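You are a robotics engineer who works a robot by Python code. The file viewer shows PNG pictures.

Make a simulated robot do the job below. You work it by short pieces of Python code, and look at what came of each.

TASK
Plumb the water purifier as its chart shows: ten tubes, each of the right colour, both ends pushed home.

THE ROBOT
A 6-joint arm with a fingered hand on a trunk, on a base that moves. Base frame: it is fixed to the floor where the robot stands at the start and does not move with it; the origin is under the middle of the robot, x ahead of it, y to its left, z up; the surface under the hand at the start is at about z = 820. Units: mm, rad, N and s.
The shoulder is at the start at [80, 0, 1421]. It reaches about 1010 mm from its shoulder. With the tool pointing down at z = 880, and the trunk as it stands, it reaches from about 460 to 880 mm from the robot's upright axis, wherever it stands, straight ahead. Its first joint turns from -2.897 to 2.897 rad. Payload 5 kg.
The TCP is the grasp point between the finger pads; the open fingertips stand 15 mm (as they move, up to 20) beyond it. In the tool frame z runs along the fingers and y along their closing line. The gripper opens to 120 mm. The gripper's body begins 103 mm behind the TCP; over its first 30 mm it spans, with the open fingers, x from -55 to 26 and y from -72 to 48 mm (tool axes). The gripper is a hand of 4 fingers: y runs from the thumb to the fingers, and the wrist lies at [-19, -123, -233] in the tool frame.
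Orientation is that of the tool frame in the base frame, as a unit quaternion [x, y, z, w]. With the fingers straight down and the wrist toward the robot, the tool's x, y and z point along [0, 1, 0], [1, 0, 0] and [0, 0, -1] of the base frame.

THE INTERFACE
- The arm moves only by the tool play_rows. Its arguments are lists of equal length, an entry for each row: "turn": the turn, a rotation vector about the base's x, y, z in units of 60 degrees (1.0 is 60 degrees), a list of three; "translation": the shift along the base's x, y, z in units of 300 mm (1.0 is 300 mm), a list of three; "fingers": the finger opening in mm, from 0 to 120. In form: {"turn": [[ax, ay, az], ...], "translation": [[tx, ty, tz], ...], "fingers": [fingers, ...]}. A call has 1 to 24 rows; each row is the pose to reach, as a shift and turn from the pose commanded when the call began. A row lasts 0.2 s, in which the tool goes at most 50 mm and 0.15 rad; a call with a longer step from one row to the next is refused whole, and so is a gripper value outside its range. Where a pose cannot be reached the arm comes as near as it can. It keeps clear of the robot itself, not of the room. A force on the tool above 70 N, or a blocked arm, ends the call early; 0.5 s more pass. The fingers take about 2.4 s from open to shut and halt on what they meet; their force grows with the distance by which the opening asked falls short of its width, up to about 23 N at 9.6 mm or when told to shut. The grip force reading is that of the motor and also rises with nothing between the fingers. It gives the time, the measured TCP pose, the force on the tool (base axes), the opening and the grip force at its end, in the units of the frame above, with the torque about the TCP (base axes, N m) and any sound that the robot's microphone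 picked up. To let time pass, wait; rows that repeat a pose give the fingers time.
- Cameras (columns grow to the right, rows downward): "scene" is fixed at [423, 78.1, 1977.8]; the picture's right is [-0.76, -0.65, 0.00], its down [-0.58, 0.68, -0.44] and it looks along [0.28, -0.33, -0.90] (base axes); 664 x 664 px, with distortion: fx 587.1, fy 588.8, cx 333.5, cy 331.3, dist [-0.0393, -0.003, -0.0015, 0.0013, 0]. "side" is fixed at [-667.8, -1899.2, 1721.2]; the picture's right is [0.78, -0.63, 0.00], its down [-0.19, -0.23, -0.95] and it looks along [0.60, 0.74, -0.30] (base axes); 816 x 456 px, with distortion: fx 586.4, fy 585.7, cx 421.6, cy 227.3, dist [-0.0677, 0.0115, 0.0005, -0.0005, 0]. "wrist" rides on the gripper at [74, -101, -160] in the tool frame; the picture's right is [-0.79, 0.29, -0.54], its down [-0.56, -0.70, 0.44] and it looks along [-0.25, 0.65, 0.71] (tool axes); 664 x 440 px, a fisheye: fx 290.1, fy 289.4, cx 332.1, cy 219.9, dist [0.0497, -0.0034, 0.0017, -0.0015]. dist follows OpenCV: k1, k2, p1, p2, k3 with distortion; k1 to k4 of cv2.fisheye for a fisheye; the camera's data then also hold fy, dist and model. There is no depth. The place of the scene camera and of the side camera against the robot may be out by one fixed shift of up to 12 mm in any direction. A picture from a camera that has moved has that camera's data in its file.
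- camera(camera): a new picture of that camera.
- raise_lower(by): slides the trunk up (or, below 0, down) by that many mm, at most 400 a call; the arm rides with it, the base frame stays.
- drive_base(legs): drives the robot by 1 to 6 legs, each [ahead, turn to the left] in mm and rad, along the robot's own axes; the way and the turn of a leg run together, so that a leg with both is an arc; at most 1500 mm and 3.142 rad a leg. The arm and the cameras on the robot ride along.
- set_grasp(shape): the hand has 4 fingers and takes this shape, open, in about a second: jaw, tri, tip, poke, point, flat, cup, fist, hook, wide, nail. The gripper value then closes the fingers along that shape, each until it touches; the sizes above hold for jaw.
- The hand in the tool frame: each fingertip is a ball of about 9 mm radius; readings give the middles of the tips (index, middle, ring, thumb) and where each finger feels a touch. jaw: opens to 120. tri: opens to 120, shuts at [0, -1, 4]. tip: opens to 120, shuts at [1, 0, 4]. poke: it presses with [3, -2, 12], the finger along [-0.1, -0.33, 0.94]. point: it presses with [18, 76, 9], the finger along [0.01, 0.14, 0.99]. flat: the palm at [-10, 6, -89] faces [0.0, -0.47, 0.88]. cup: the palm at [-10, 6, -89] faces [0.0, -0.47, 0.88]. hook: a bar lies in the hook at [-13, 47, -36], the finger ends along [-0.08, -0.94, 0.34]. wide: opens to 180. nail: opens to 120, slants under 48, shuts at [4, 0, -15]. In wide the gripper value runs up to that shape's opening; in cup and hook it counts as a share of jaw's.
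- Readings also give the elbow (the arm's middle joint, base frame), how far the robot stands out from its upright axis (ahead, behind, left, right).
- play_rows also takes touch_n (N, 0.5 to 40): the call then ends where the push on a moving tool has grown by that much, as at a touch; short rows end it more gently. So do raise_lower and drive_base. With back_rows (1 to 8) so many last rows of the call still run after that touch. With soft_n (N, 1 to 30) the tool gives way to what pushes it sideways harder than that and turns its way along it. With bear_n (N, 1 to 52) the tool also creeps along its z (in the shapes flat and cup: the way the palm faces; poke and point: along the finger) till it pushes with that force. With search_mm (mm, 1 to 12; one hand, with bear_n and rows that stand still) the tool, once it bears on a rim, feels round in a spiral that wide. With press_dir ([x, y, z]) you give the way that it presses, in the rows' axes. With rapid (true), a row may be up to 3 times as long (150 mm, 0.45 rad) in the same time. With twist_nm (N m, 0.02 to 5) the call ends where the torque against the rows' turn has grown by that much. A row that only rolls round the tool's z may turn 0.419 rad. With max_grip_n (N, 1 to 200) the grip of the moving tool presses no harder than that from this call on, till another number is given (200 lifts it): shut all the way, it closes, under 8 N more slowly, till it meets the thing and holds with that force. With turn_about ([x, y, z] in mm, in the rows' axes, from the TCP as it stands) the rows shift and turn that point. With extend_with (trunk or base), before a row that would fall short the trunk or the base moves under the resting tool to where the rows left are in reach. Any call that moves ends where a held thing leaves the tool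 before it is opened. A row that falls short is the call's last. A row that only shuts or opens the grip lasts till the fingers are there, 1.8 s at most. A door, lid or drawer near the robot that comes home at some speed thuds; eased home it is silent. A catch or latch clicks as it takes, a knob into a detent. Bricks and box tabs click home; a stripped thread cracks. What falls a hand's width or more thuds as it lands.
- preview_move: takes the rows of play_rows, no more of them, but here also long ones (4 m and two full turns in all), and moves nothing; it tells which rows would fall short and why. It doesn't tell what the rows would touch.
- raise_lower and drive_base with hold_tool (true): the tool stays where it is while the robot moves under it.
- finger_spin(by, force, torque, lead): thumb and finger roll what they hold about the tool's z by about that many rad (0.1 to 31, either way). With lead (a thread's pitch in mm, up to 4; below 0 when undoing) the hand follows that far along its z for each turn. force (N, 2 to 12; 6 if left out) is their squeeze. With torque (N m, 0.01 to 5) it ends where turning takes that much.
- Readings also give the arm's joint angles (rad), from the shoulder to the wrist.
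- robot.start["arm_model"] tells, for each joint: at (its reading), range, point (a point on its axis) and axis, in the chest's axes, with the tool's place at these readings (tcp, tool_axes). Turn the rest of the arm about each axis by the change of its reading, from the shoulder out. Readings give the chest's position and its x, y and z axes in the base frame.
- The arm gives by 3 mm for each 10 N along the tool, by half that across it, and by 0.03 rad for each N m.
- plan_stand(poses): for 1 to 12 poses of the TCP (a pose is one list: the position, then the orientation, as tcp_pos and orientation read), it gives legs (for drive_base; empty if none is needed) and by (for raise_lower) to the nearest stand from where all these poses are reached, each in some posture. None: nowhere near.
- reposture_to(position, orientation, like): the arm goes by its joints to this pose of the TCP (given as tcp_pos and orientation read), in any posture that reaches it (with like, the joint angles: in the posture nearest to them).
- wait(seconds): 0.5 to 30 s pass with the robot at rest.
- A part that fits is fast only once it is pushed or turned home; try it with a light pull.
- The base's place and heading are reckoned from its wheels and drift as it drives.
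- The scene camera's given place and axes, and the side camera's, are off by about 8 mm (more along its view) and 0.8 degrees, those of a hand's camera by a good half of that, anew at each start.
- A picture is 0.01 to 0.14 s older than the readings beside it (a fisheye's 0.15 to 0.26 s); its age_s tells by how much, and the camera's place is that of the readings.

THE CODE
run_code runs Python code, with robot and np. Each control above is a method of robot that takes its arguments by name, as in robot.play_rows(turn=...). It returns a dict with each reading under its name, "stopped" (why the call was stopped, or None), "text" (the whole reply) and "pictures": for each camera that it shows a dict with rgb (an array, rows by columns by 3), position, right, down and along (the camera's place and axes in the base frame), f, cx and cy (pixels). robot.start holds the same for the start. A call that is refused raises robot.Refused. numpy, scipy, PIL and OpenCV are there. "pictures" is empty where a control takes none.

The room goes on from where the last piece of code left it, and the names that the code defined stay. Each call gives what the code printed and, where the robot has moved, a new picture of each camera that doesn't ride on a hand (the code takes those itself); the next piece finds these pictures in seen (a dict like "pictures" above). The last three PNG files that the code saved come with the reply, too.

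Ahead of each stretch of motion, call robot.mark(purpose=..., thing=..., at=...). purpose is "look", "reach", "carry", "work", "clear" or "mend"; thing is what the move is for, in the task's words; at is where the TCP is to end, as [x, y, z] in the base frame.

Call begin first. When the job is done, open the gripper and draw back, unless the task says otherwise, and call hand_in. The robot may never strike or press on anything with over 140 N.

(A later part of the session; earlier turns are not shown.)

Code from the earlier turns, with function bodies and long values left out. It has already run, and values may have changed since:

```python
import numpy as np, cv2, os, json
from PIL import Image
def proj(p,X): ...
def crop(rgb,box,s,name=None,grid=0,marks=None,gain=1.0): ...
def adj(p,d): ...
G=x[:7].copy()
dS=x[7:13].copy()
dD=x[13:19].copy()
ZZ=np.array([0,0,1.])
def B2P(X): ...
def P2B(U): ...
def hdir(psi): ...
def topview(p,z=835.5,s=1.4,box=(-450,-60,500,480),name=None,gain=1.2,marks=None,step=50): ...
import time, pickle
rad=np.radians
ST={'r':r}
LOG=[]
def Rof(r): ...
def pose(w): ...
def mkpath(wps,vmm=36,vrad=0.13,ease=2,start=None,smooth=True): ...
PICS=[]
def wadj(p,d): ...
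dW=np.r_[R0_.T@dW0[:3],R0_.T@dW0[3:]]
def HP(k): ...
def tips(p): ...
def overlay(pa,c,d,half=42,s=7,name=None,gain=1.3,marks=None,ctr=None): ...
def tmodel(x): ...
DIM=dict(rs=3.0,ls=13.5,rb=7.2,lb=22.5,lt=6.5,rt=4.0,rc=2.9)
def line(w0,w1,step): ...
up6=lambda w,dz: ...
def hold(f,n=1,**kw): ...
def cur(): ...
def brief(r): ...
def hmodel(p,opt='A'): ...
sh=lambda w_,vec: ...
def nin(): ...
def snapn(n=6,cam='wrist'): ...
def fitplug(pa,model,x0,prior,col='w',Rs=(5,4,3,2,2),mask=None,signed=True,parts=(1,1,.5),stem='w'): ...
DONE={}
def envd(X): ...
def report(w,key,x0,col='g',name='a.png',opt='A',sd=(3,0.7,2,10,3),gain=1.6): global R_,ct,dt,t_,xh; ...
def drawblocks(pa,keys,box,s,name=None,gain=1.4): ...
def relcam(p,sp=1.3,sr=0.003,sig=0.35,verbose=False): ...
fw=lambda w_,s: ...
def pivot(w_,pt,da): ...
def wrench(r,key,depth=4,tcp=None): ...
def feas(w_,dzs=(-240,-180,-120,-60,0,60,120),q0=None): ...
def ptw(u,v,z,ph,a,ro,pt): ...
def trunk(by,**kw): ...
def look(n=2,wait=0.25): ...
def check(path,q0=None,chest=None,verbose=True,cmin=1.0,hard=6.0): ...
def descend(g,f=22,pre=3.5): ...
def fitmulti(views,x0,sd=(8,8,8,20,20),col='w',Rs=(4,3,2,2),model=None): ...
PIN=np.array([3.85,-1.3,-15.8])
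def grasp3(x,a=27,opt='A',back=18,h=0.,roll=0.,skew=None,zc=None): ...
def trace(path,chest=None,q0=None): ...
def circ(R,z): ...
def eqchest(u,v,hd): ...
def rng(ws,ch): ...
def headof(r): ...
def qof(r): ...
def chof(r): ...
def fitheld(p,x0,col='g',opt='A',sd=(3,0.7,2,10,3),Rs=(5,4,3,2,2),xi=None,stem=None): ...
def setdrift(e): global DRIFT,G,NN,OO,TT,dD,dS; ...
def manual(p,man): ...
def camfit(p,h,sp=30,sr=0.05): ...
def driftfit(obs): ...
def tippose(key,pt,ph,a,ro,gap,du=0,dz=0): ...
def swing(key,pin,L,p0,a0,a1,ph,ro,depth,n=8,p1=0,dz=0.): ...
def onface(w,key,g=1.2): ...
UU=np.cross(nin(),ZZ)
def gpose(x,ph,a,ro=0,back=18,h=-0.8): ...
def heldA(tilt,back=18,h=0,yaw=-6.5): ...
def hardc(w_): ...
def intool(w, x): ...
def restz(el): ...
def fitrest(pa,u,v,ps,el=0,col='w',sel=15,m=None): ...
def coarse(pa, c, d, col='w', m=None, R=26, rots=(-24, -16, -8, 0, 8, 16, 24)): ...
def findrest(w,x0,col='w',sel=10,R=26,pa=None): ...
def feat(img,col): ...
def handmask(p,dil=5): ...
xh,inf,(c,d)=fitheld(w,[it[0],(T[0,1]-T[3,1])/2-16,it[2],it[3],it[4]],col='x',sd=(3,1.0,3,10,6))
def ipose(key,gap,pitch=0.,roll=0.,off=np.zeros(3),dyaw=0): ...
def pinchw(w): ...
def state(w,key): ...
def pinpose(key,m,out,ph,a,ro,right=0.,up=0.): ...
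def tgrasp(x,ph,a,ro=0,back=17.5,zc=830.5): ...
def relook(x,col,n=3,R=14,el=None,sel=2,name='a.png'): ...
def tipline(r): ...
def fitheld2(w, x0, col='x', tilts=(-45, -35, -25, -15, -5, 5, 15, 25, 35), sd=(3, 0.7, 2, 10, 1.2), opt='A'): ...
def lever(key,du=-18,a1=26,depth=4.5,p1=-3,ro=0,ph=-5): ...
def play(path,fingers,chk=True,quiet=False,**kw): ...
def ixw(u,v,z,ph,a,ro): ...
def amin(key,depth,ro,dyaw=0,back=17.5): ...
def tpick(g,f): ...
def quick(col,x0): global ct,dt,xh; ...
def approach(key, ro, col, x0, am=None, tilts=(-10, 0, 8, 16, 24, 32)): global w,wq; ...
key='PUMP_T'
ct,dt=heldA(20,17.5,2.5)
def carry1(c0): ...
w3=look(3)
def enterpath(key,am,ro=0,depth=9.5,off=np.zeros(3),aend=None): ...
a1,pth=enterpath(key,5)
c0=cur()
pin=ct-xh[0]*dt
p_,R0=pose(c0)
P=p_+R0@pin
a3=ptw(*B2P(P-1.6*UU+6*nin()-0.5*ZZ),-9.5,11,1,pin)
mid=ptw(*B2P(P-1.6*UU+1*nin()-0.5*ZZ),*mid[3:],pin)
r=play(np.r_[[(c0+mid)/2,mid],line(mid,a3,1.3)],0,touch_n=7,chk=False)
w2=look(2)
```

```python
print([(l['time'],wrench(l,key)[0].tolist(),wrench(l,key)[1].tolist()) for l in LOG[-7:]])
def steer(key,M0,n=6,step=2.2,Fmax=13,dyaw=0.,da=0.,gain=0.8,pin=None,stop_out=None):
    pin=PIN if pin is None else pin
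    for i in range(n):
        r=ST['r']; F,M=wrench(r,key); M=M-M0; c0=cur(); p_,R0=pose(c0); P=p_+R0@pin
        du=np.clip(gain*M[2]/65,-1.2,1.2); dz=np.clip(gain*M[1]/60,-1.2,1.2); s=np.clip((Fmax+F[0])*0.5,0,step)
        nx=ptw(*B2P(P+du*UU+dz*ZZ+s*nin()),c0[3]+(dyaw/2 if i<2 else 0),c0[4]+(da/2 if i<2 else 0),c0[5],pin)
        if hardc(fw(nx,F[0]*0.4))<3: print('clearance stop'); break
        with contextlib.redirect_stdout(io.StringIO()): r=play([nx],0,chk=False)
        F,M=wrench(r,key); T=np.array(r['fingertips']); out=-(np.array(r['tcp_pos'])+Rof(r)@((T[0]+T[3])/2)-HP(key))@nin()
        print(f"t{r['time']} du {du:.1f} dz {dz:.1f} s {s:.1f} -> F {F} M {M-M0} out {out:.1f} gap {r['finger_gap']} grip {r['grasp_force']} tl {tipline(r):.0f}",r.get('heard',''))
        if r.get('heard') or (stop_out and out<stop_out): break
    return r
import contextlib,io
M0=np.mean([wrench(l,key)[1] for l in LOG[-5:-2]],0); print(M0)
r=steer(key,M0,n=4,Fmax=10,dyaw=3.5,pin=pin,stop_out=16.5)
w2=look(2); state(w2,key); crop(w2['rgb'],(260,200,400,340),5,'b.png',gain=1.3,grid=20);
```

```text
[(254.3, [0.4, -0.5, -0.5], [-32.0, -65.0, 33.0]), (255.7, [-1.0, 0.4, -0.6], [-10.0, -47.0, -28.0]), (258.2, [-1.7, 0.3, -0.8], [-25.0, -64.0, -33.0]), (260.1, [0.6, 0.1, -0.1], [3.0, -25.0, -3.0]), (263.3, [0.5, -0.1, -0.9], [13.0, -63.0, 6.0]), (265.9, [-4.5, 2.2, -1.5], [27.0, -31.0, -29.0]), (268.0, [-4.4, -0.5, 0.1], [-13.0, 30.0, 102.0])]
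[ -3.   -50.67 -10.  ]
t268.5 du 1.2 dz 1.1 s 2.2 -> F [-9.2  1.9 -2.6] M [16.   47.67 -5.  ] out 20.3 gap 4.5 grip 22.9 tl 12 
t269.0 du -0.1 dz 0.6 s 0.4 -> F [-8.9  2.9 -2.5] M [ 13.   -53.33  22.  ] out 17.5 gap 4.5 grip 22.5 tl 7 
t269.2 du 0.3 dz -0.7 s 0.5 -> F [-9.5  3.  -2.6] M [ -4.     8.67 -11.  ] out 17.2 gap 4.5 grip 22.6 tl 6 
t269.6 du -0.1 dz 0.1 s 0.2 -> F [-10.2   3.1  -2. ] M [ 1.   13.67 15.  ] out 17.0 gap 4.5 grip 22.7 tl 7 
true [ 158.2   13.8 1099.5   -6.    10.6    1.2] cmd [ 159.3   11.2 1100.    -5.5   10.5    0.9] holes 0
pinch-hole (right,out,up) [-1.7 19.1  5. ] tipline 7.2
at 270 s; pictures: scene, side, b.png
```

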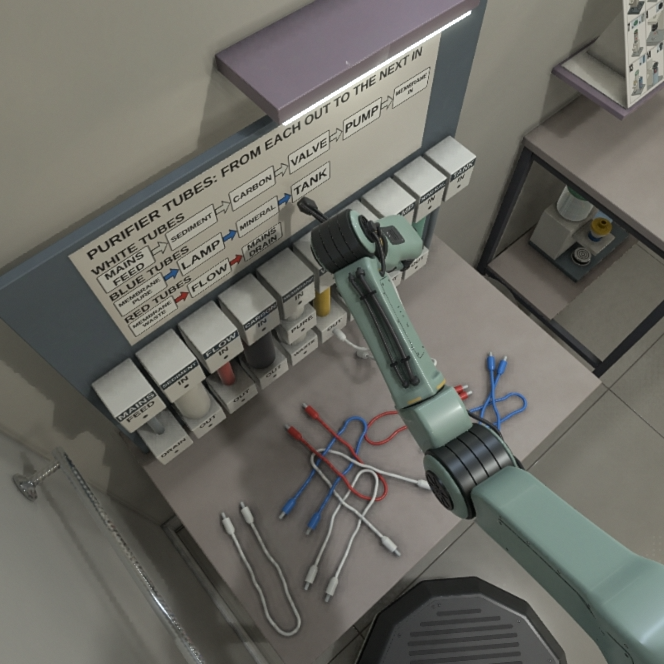

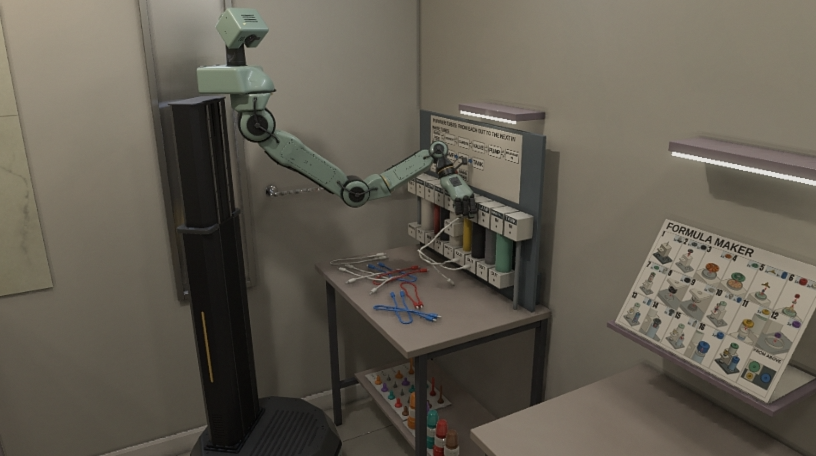

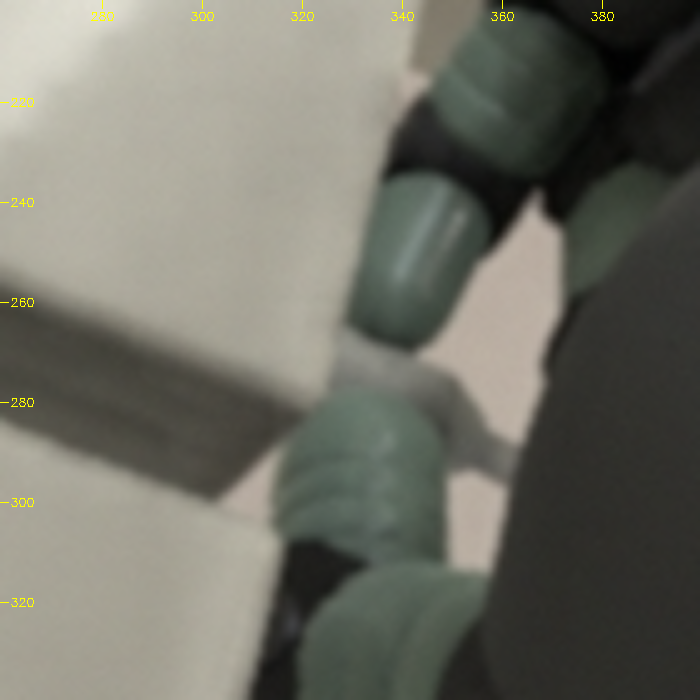

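```python
robot.mark(purpose='work',thing='push the white plug home in PUMP IN',at=P2B(fw(cur(),5)[:3]).round().tolist())
r=steer(key,M0,n=4,Fmax=18,dyaw=2.5,da=2,pin=pin,step=2.6,gain=0.5); brief(r)
w2=look(2); state(w2,key); crop(w2['rgb'],(260,200,400,340),5,'b.png',gain=1.3,grid=20);
```

```text
t270.2 du 0.1 dz 0.1 s 2.6 -> F [-10.1   3.8  -2.2] M [ 12.    21.67 -30.  ] out 15.7 gap 4.5 grip 23.0 tl 7 
t270.8 du -0.2 dz 0.2 s 2.6 -> F [-10.    1.7  -1.4] M [ 16.   101.67  15.  ] out 13.2 gap 4.5 grip 23.1 tl 7 snap
t270.8 at [ 159.7    7.4 1100.2   -3.5   12.3    0.9] F [-1.7 10.  -1.4] gap 4.5 grip 23.1 tips [6.0, 10.0, -13.5] [2.9, -15.8, -16.8] touch [[2.1, 3.8, -8.8], None, None, [3.0, -8.8, -10.2]] {'heard': 'snap', 'stops so far': '1, the hardest at 90 N'}
true [ 159.6    8.2 1098.7   -3.4   12.4    0.7] cmd [ 159.3    5.6 1100.2   -3.    12.5    0.9] holes 0
pinch-hole (right,out,up) [-0.5 14.   4.5] tipline 6.9
at 271 s; pictures: scene, side, b.png
```

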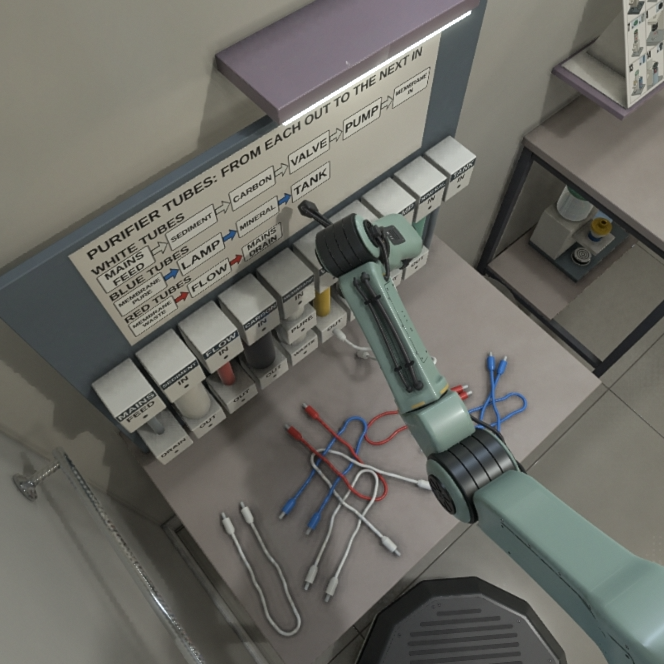

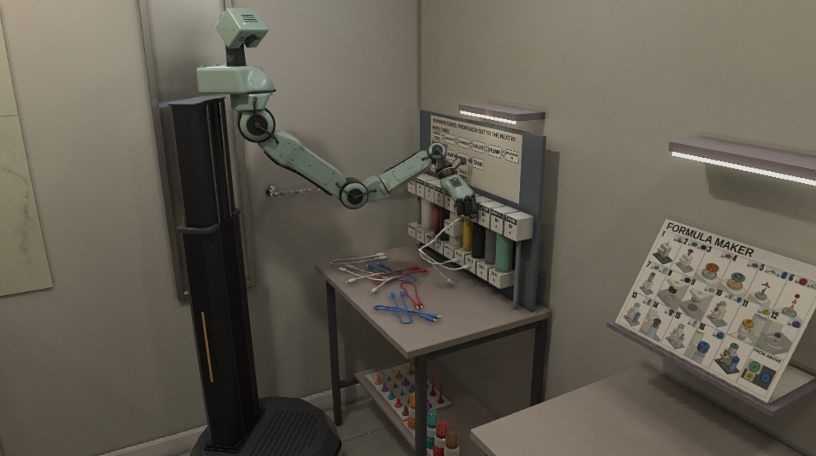

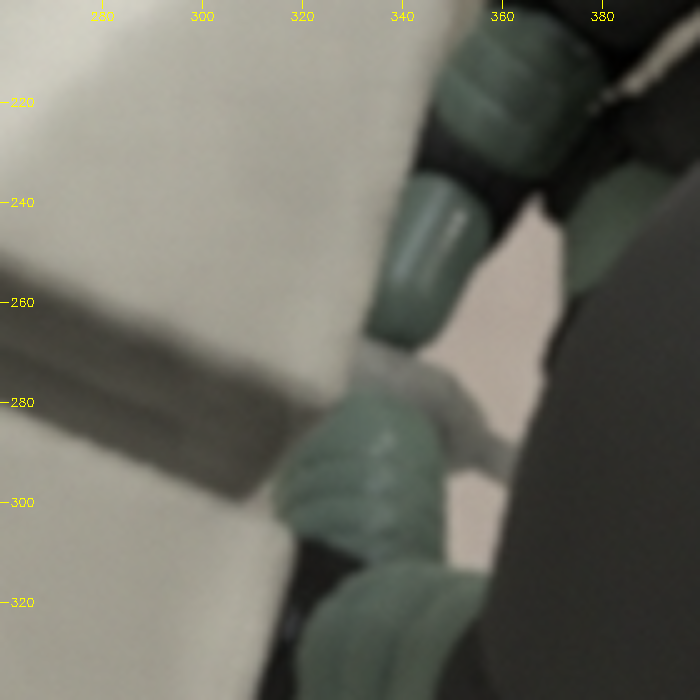

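```python
def seat(key,col,push=3.5):
    c0=cur(); r=play([fw(c0,push)],0,chk=False); F=wrench(r,key)[0][0]
    b=push+F*0.47-2.8   # unloaded place, then about 6 N of pull
    r=play([fw(c0,(push+b)/2),fw(c0,b)],0,chk=False); Fp=wrench(r,key)[0][0]
    r=play([fw(c0,b+2.5)],0,chk=False); r=hold(24,1); DONE[key]=col; print(key,'pushed',F,'pulled',Fp); return r
def flush(w,key,name='b.png',col='w',half=45):
    pa=w['cam']; x0=np.r_[B2P(HP(key)),np.degrees(G[2]-np.arctan2(NN[1],NN[0])),0]
    x,inf=fitplug(pa,tmodel,x0,lambda x:1.5*(x-x0)/np.array([0.7,5,0.7,2,2]),col=col,stem=col,mask=handmask(w,3),Rs=(4,3,2),parts=(0,1,.3))
    print(key,'shoulder stands out by',round(x[1]-x0[1],1),(x-x0).round(1),inf['rms'],inf['W']); return overlay(pa,*tmodel(x0),name=name,half=half,s=6,gain=1.3)
r=seat(key,'w')
robot.mark(purpose='clear',thing='white tube in PUMP IN',at=P2B([150,85,1135]).round().tolist())
c0=cur(); r=play(mkpath([sh(c0,22*ZZ-10*nin()),[150,85,1135,0,24,0]],vmm=30,ease=1),28)
w=look(3); flush(w,key,col='x'); crop(w['rgb'],(0,0,664,440),1.5,'a.png',gain=1.2);
```

```text
t271.1 at [ 161.2    7.8 1101.    -3.7   12.3    0.9] F [-3.8 14.8 -1.3] gap 4.6 grip 22.7 tips [6.0, 10.0, -13.5] [2.9, -15.8, -16.8] touch [[2.1, 5.0, -7.9], None, None, [4.0, -9.7, -10.0]] {'stops so far': '1, the hardest at 90 N'}
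t271.9 at [ 159.3    9.  1099.2   -3.4   12.4    1. ] F [-0.5 -0.7 -2.4] gap 4.6 grip 23.3 tips [6.1, 10.2, -14.0] [4.5, -15.8, -17.8] touch [[3.0, 4.6, -9.3], None, None, [4.5, -9.5, -10.7]] {'stops so far': '1, the hardest at 90 N'}
t272.3 at [ 159.3    8.9 1099.3   -3.5   12.3    0.9] F [-1.5  3.7 -4.2] gap 4.6 grip 23.1 tips [6.1, 10.2, -14.0] [4.5, -15.8, -17.8] touch [[2.5, 4.0, -9.1], None, None, [4.2, -9.5, -10.4]] {'stops so far': '1, the hardest at 90 N'}
t274.2 at [ 159.1    8.7 1099.1   -3.5   12.3    0.9] F [ 0.8 -0.  -0.3] mean [-0.1  0.5  0. ] gap 25.1 grip 0.1 tips [4.1, 21.8, -13.6] [2.8, -22.3, -16.5] {'stops so far': '1, the hardest at 90 N'}
PUMP_T pushed -14.8 pulled 0.7
rows 4 ik True margin (0.23, 4, 1) hard (29.0, 7, 'front', 0) fingers (16.0, 14, 'front', 0) dq 0.19 q_end [ 0.34  0.5   1.84 -0.56 -1.76  1.23]
t275.5 at [ 150.6   85.5 1135.4   -0.4   24.2    0.2] F [-0.4  0.6 -1.4] gap 28.2 grip 0.1 tips [3.7, 22.9, -15.2] [3.6, -23.9, -16.8] {'stops so far': '1, the hardest at 90 N'}
true [ 150.6   84.5 1135.5   -0.4   24.1   -0.2] cmd [ 150.   85. 1135.    0.   24.    0.] holes 4
PUMP_T shoulder stands out by 0.3 [ 0.1  0.3  0.  -0.1  0. ] 0.34 17.0
at 275 s; pictures: scene, side, b.png, a.png
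```

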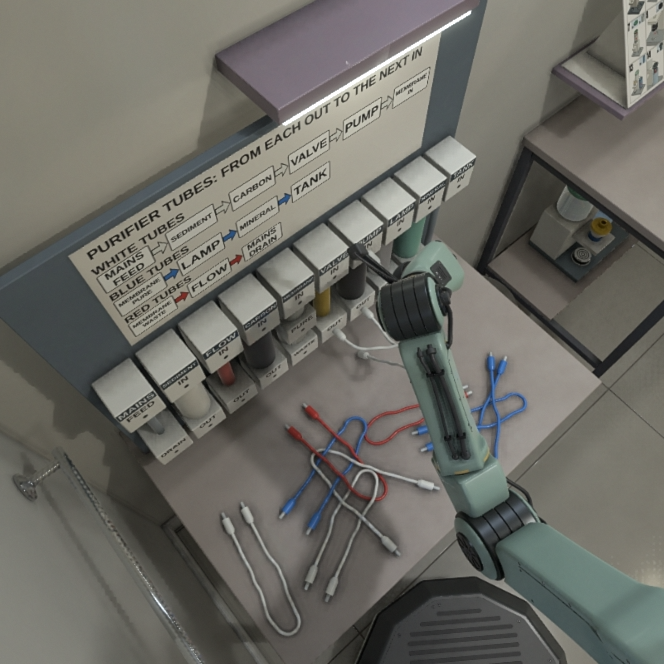

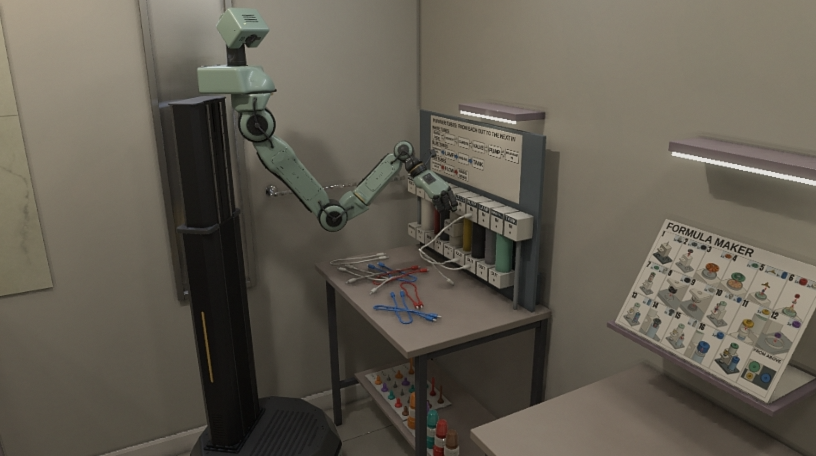

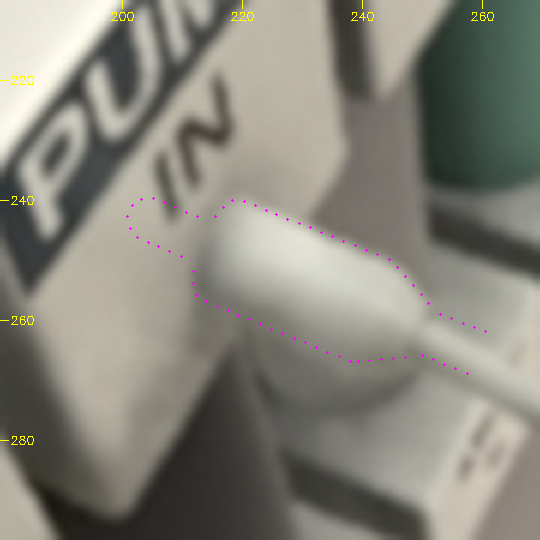

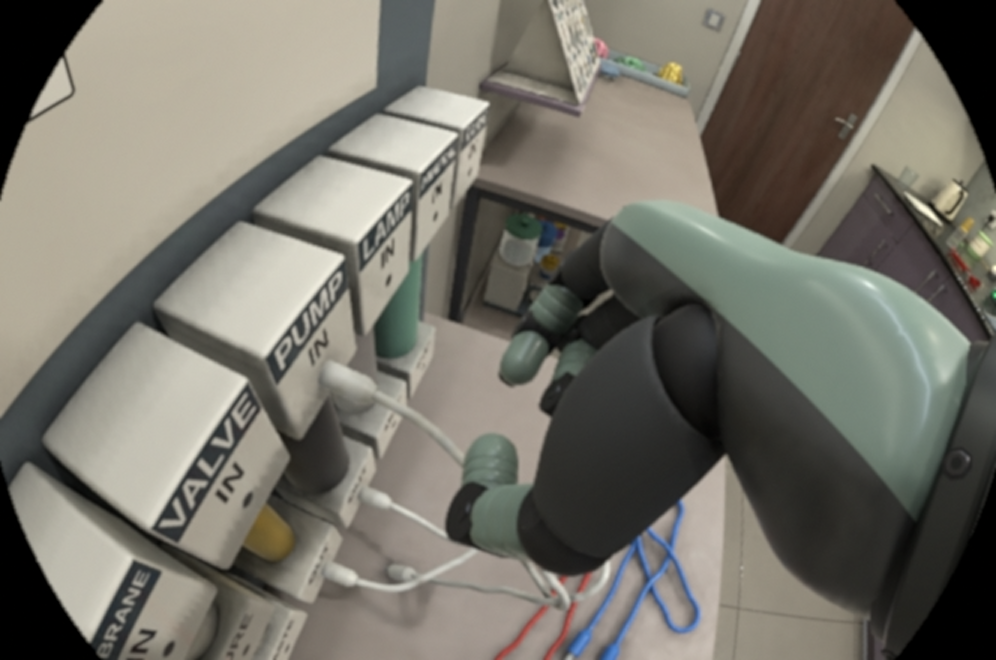

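```python
ST['cmd']=w['true']
S=adj(snapn(8,'scene'),dS); D=adj(snapn(10,'side'),dD)
vs=[p for p in PICS if 223<p['r']['time']<245 and 'cam' in p and p['r']['time'] in (224.1,240.4,244.1)]
vs=list({p['r']['time']:p for p in vs}.values()); views=[(p['cam'],handmask(p),1.) for p in vs]+[(S,None,2.)]
xb2a,rm,sd=fitmulti(views,[319,229,828,-45,0],col='b',Rs=(6,4,3,2,2)); print(xb2a,rm,sd)
xb2b,rm,sd=fitmulti(views,[333,255,828,-68,0],col='b',Rs=(6,4,3,2,2)); print(xb2b,rm,sd)
Image.fromarray(np.hstack([overlay(vs[1]['cam'],*tmodel(x),half=45,s=5) for x in (xb2a,xb2b)])).save('c.png')
topview(S,z=827,s=2.2,box=(-60,-60,460,420),name='a.png',step=20)
m=proj(D,P2B([150,100,950]))[0]; crop(D['rgb'],(m[0]-70,m[1]-60,m[0]+70,m[1]+70),7,'b.png',gain=1.5);
```

```text
[315.16 231.74 831.36 -46.86  -3.26] [1.25, 1.07, 1.25, 0.43] [0.27 0.25 0.44 1.06 1.72]
[328.61 255.68 831.5  -66.43   4.86] [1.18, 0.78, 1.4, 0.23] [0.26 0.19 0.3  0.77 1.14]
at 275 s; pictures: c.png, a.png, b.png
```

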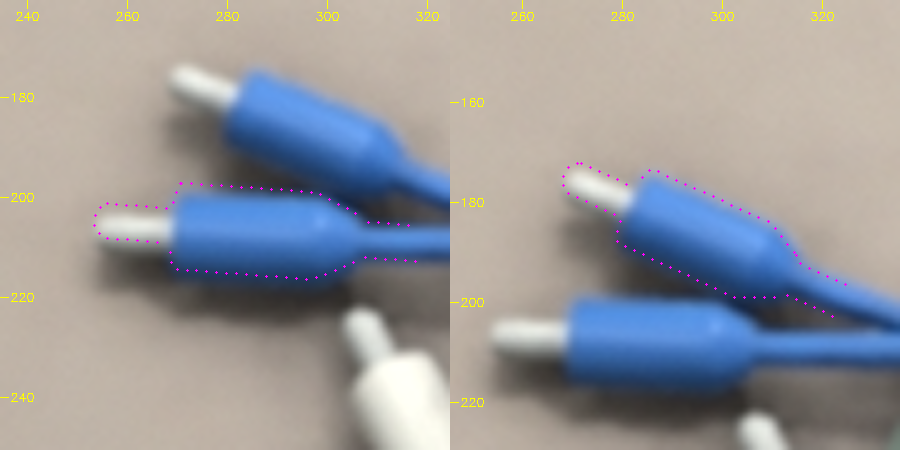

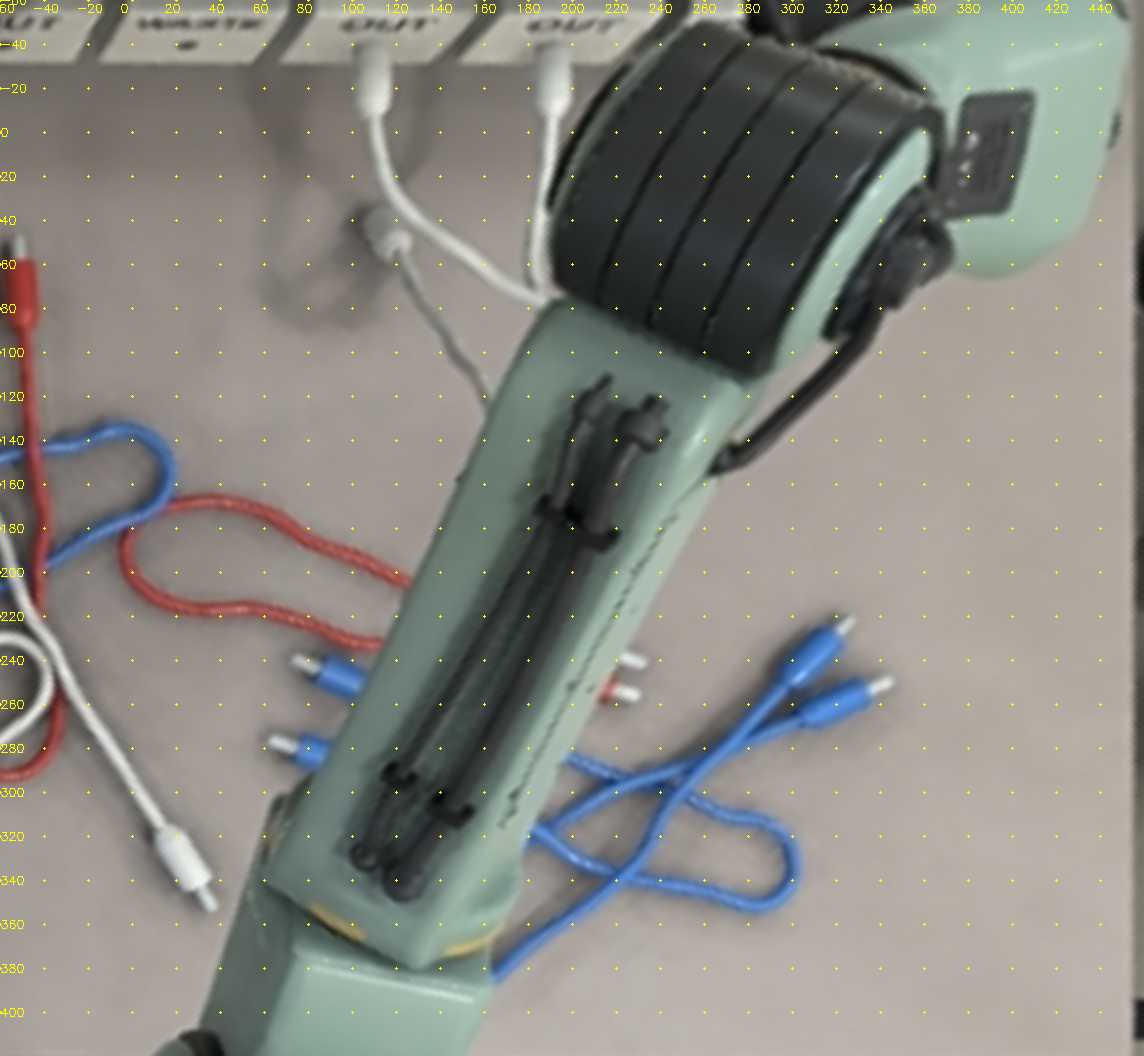

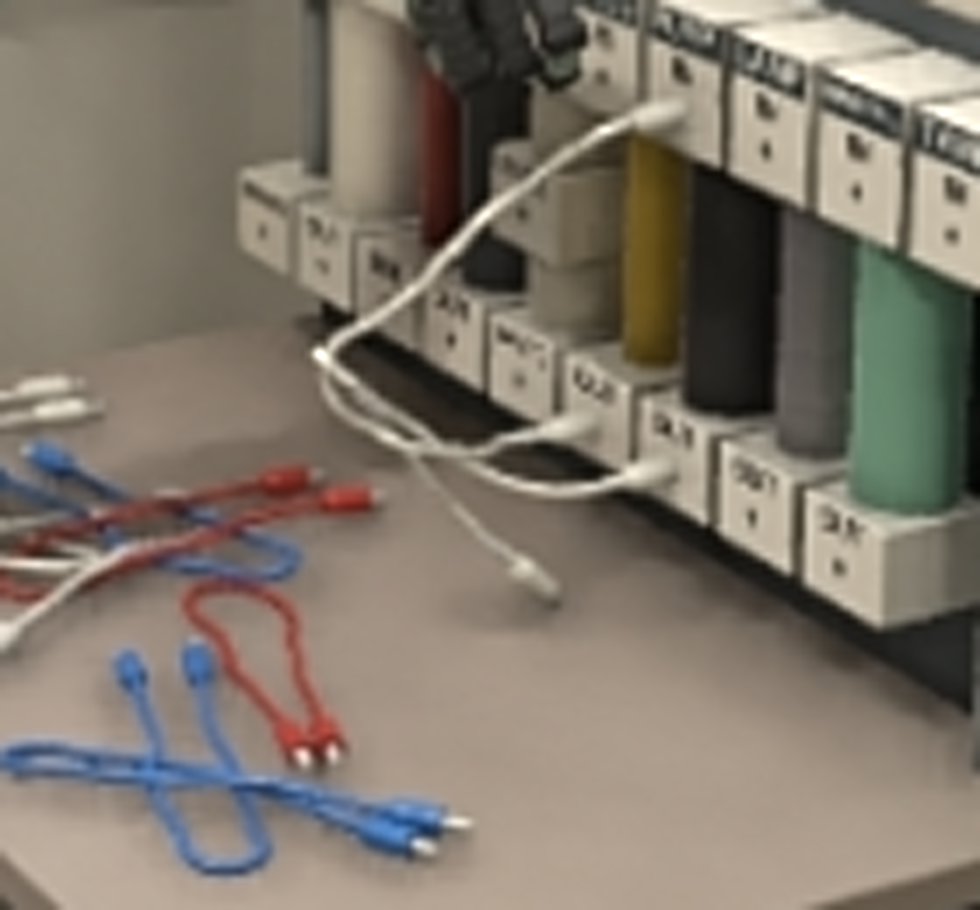

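```python
s0=ixw(323,243.5,833,-45,24,10)
pth=mkpath([[300,95,1120,-15,24,3],[320,175,960,-40,24,8],up6(s0,60),up6(s0,14)],vmm=42,vrad=0.14); ok,q=check(pth)
if ok:
    robot.mark(purpose='reach',thing='blue tube, end for MINERAL OUT',at=P2B(s0[:3]).round().tolist())
    r=play(pth,70,quiet=True)
    w=look(3); S=adj(snapn(8,'scene'),dS); views=[(w['cam'],handmask(w),1.),(S,None,1.)]
    xb2a=findrest(w,[317,229,827.3,-45,0],col='b',R=10,sel=3); xb2b=findrest(w,[331,255,827.3,-68,0],col='b',R=10,sel=3); print(B2P(tips(w)[0]))
    crop(w['rgb'],(0,0,664,440),1.5,'a.png',gain=1.2)
```

```text
rows 12 ik True margin (0.25, 4, 0) hard (79.5, 11, 'table', 11) fingers (36.3, 16, 'table', 11) dq 0.12 q_end [ 0.6   0.32  1.32 -0.58 -1.47  2.07]
t278.3 at [294.2 213.4 858.3 -44.8  24.1  10.4] F [-0.2  0.3  0.2] gap 70.1 grip 0.2 tips [0.7, 43.8, 2.8] [-0.2, -45.1, 2.6] {'stops so far': '1, the hardest at 90 N'}
true [294.4 213.9 856.4 -44.7  24.2  10.3] cmd [292.4 213.8 857.2 -45.   24.   10. ] holes 0
plug [317.6 230.1 827.4 -43.4   0.2] score 21.1 0.65 71.0
plug [322.6 262.  827.4 -99.5   0.2] score 11.5 1.07 32.0
[325.95 242.65 846.33]
at 278 s; pictures: scene, side, a.png
```

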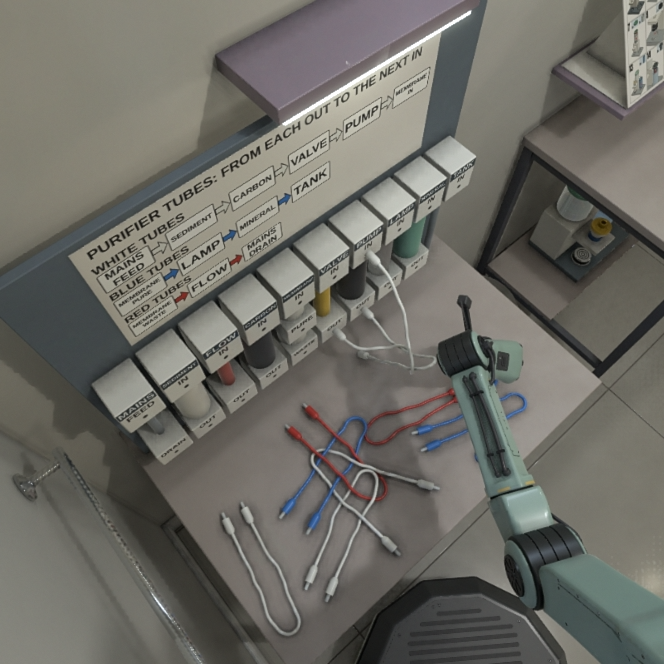

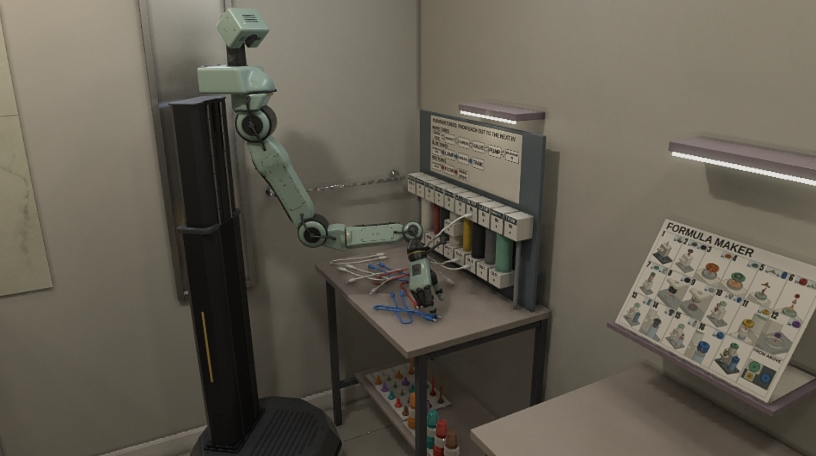

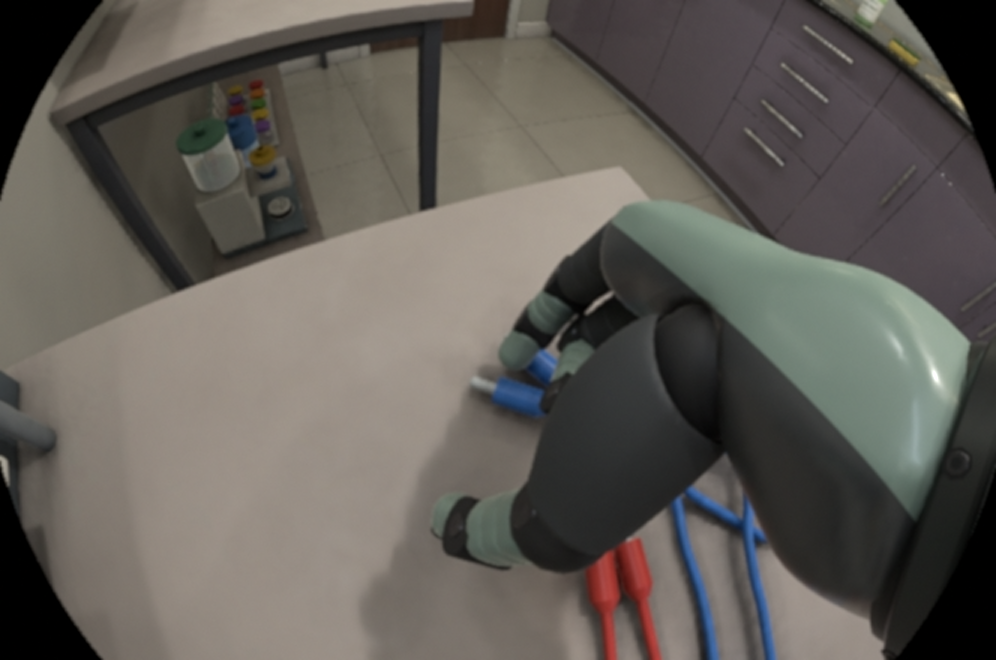

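```python
ST['cmd']=w['true']
s0=ixw(323.5,243,832.6,-45,24,10); s1=ixw(296,222,832.6,-36,25,10); s2=ixw(272,203,832.6,-24,26,10)
r=play(line(cur(),s0,3.5),70,touch_n=4,chk=False)
if r['stopped']: print('stopped early')
else:
    r=play(mkpath([s1,s2],vmm=18,ease=1),70,quiet=True)
    w=look(2); xs=findrest(w,[252,185,827.3,-18,0],col='b',R=30,sel=4); print(intool(w,xs)); crop(w['rgb'],(200,120,460,360),3,'b.png',gain=1.2)
```

```text
t279.6 at [290.3 212.1 844.4 -45.2  24.   10.3] F [ 0.3 -0.  -0.3] gap 70.1 grip 0.0 tips [0.7, 43.8, 2.8] [-0.2, -45.1, 2.6] {'stops so far': '1, the hardest at 90 N'}
t281.1 at [231.8 185.7 843.8 -24.4  25.4  10. ] F [-0.4 -0.2  0.3] gap 70.1 grip 0.0 tips [0.7, 43.8, 2.8] [-0.2, -45.1, 2.6] {'stops so far': '1, the hardest at 90 N'}
true [231.1 186.2 842.9 -24.3  25.6  10.2] cmd [232.7 186.3 842.8 -24.   26.   10. ] holes 1
plug [256.6 194.2 827.6 -14.6   0.7] score 20.4 0.55 66.0
[ 1.8 30.5 26.2 26.5 -9.6]
at 281 s; pictures: scene, side, b.png
```

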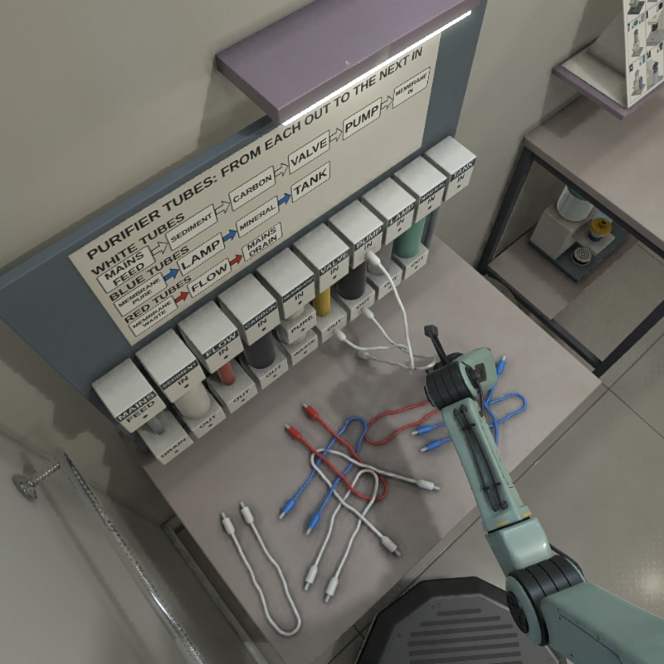

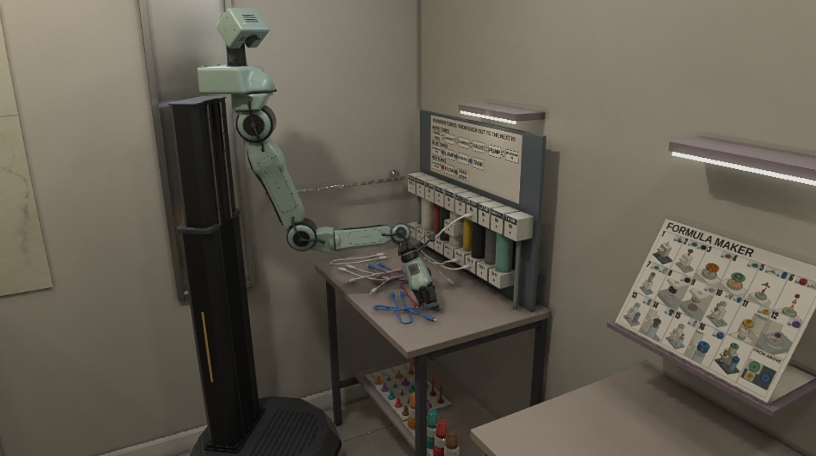

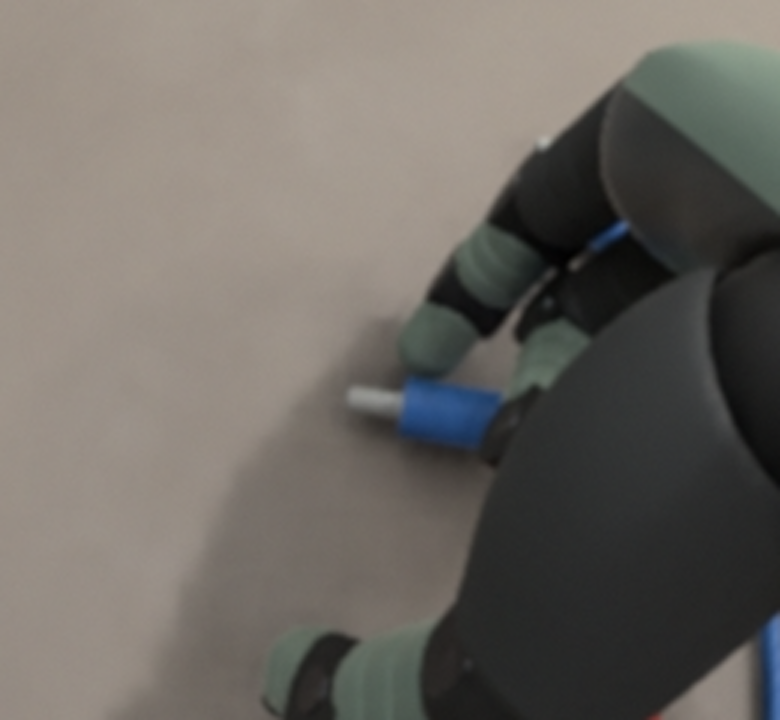

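```python
def narrow(xs,ph,col,a=27,back=18.5,lead=4,f=34):
    c0=cur(); g=sh(tgrasp(xs,ph,a,back=back),lead*hdir(rad(ph-90))); e=up6(g,6); ok,_=check([g])
    fr=np.array([.15,.35,.6,.85,1,1]); fz=np.array([0,0.05,.25,.55,.85,1]); P=c0+(e-c0)*fr[:,None]; P[:,2]=c0[2]+(e[2]-c0[2])*fz
    r=play(P,[60,50,42,f,f,f],chk=False,touch_n=4); return relook(xs,col,R=30,sel=4)
ST['cmd']=w['true']; w,xa=narrow(xs,-21,'b')
key='LAMP_B'; print([(ro,amin(key,3,ro,back=18.5),amin(key,14,ro,back=18.5)) for ro in (-8,15,22,30)])
ct,dt=heldA(23,18.5,2.5); lk=ipose(key,28,3,28); print(lk,feas(fw(lk,48),dzs=(50,)))
```

```text
rows 1 ik True margin (0.88, 4, 0) hard (37.9, 11, 'table', 0) fingers (-0.8, 14, 'table', 0) dq 0.19 q_end [ 0.54  0.16  1.34 -0.71 -1.12  1.88]
t283.7 at [259.7 211.3 820.9 -21.   27.1  -0.1] F [-0.   0.4  0. ] gap 34.3 grip 0.1 tips [3.0, 26.9, -15.2] [2.9, -27.3, -15.9] {'stops so far': '1, the hardest at 90 N'}
true [259.1 210.  820.1 -21.2  27.4  -0.1] cmd [258.3 210.5 820.7 -21.   27.    0. ] holes 1
plug [268.8 198.  828.2 -21.9   1.9] score 24.1 0.7 101.0
in tool [18.4  5.7  8.3 25.5  0.7]
[(-8, np.int64(13), np.int64(17)), (15, np.int64(26), np.int64(30)), (22, np.int64(26), np.int64(30)), (30, np.int64(26), np.int64(30))]
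[230.13  50.29 895.03  -5.92  22.93  28.15]  50:m0.69j2c-8q7=1.5
at 284 s; pictures: scene, side, a.png
```

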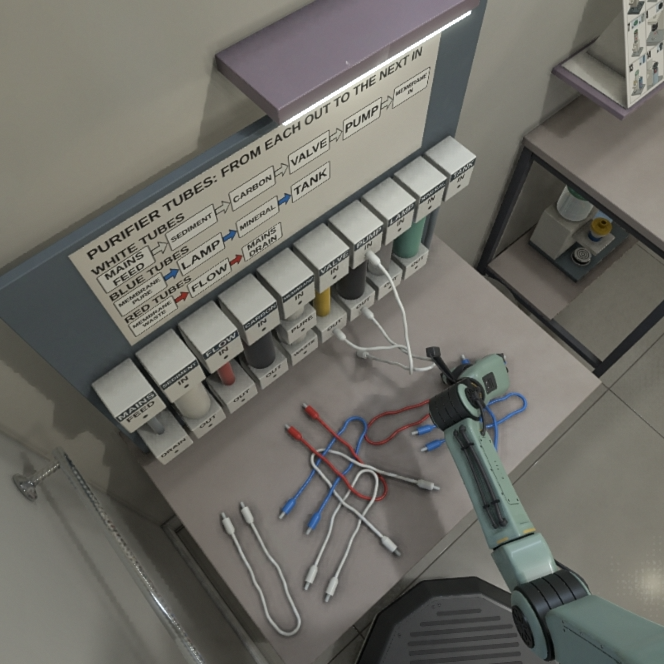

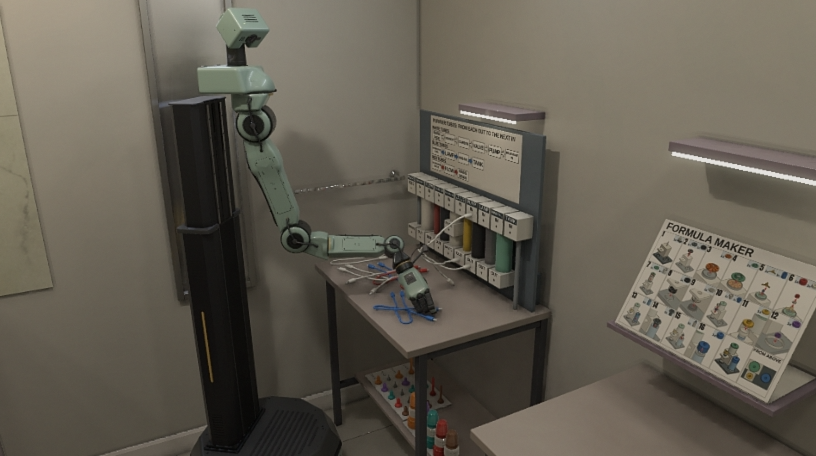

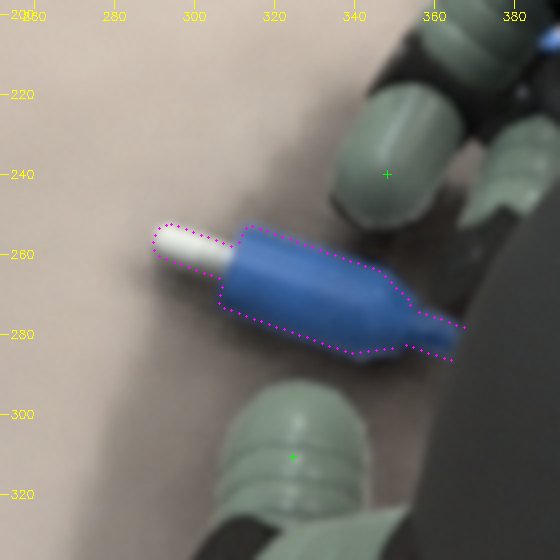

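```python
def yawest():
    tl=[tipline(l) for l in LOG[-4:] if l['grasp_force']>8 and l.get('touch')]
    return -(0.3*np.mean(tl)+4.0) if tl else -6.
def approach(key,ro,col,x0,tilts=(-10,0,8,16,24,32),pmax=13,off=np.zeros(3),g5=6):
    global w,wq,M0,pin
    w=look(1,0.2); x0=list(x0); x0[4]=yawest()
    s,x0=fitheld2(w,x0,col=col,tilts=tilts); report(w,key,x0,col=col,name=None,sd=(3,0.7,2,10,0.6)); ST['cmd']=w['true']
    am=amin(key,3,ro,back=xh[0]); p=max(0,am-xh[3])
    if p>pmax or s<7: raise RuntimeError(f'check plug {p} {s}')
    a1=ipose(key,g5,p,ro,off=off-(g5+1)*np.tan(rad(p))*ZZ); r=play(mkpath([a1],vmm=14,ease=1),0,quiet=True)
    M0=np.mean([wrench(l,key)[1] for l in LOG[-2:]],0)
    time.sleep(0.2); x0=xh.copy(); wq=quick(col,x0); pin=ct-xh[0]*dt
    if am-xh[3]>pmax+4: raise RuntimeError('check plug')
    a1,pth=enterpath(key,am,ro,off=off); pth=np.r_[line(cur(),a1,2.2),pth]
    if min(hardc(x) for x in pth)<3: raise RuntimeError('clearance')
    r=play(pth,0,touch_n=6,chk=False); F,M=wrench(r,key); print('F',F,'M',M-M0,'out',outof(r,key),'L',xh[0]+13.8); return r
def outof(r,key):
    T=np.array(r['fingertips']); return round(float(-(np.array(r['tcp_pos'])+Rof(r)@((T[0]+T[3])/2)-HP(key))@nin()),1)
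def after(key,col):
    global w2
    w2=look(2); state(w2,key); k=(xh.copy(),ct.copy(),dt.copy()); ims=[]
    for p in (wq,w2):
        pa=wadj(p,dW); ims.append(overlay(pa,*hmodel(p)(xh),half=45,s=5,gain=1.4,ctr=np.array([318,268])))
    Image.fromarray(np.hstack(ims)).save('b.png')
g=tgrasp(xa,-25,27,back=18.5); g=sh(g,-2*hdir(rad(-115)))
def carry1(c0): return mkpath([c0+[6,-6,40,3,0,3],[275,120,895,-10,26,24],lk],start=c0,vmm=42,vrad=0.14,ease=1)
ok,_=check(np.r_[[g],carry1(g)])
if ok:
    r=tpick(g,34)
    robot.mark(purpose='carry',thing='blue tube, end for LAMP OUT',at=P2B(fw(lk,42)[:3]).round().tolist())
    r=play(carry1(cur()),0,quiet=True)
    try: approach(key,28,'b',[18.5,0,2.5,20,0]); after(key,'b')
    except RuntimeError as e: print(e); crop(w['rgb'],(0,0,664,440),1.5,'a.png',gain=1.2)
```

```text
rows 8 ik True margin (0.72, 4, 5) hard (37.9, 11, 'table', 0) fingers (-0.8, 14, 'table', 0) dq 0.17 q_end [ 0.63  0.59  1.04 -0.05 -1.27  1.41]
t285.8 at [262.1 210.7 816.  -24.8  26.6   0.2] F [0.3 0.7 1. ] gap 28.5 grip 0.0 tips [3.7, 22.9, -15.4] [3.2, -23.6, -16.0] STOP stopped in row 7: the force on the tool changed by as much as was asked; the commanded pose now lies on the ro {'stops so far': '1, the hardest at 90 N'}
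t287.9 at [262.2 210.5 815.7 -24.7  26.8   0.2] F [-0.5  0.5  2.3] gap 6.9 grip 22.8 tips [7.8, 10.0, -15.2] [3.6, -16.3, -17.5] touch [[6.4, 5.1, -13.4], None, None, [4.0, -8.5, -12.5]] {'stops so far': '1, the hardest at 90 N'}
t289.8 at [231.5  50.3 892.9  -6.1  22.6  28. ] F [1.3 0.1 0.4] gap 5.5 grip 23.0 tips [7.8, 10.0, -15.2] [2.0, -15.5, -16.4] touch [[5.7, 5.0, -14.0], None, None, [3.4, -9.7, -11.9]] {'stops so far': '1, the hardest at 90 N'}
true [230.3  49.7 892.7  -5.9  22.8  27.7] cmd [230.1  50.3 895.   -5.9  22.9  28.1] holes 2
held [17.89 -0.02  1.71 29.28 -7.39] 0.68 85.0 | tip-hole (u,v,z) [-2.  27.2 -3.9] yaw,pitch -3.9 -2.3
t291.0 at [231.3  29.1 895.5  -8.8  25.5  28.1] F [-0.   0.6 -0.4] gap 5.6 grip 23.5 tips [7.8, 10.0, -15.2] [2.0, -15.5, -16.4] touch [[5.3, 4.5, -14.2], None, None, [4.2, -8.9, -12.7]] {'stops so far': '1, the hardest at 90 N'}
quick [18.1  0.   1.5 28.3 -7.7] 0.57 83.0
t294.1 at [230.5  19.8 894.6  -9.4  27.2  28.2] F [-0.7  1.9  0.5] gap 5.0 grip 23.1 tips [7.8, 10.0, -15.2] [2.0, -15.5, -16.4] touch [[5.9, 5.5, -13.5], None, None, [4.8, -8.7, -13.8]] STOP stopped in row 13: the force on the tool changed by as much as was asked; the commanded pose now lies on the r {'stops so far': '1, the hardest at 90 N'}
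F [-1.9  0.7  0.5] M [-26.5   2.5 -51.5] out 30.4 L 31.8528956165344
true [230.1  20.3 892.6  -9.2  27.3  28. ] cmd [230.5  19.8 894.6  -9.4  27.2  28.2] holes 1
pinch-hole (right,out,up) [ 0.5 30.9 -1.4] tipline 12.8
at 294 s; pictures: scene, side, b.png
```

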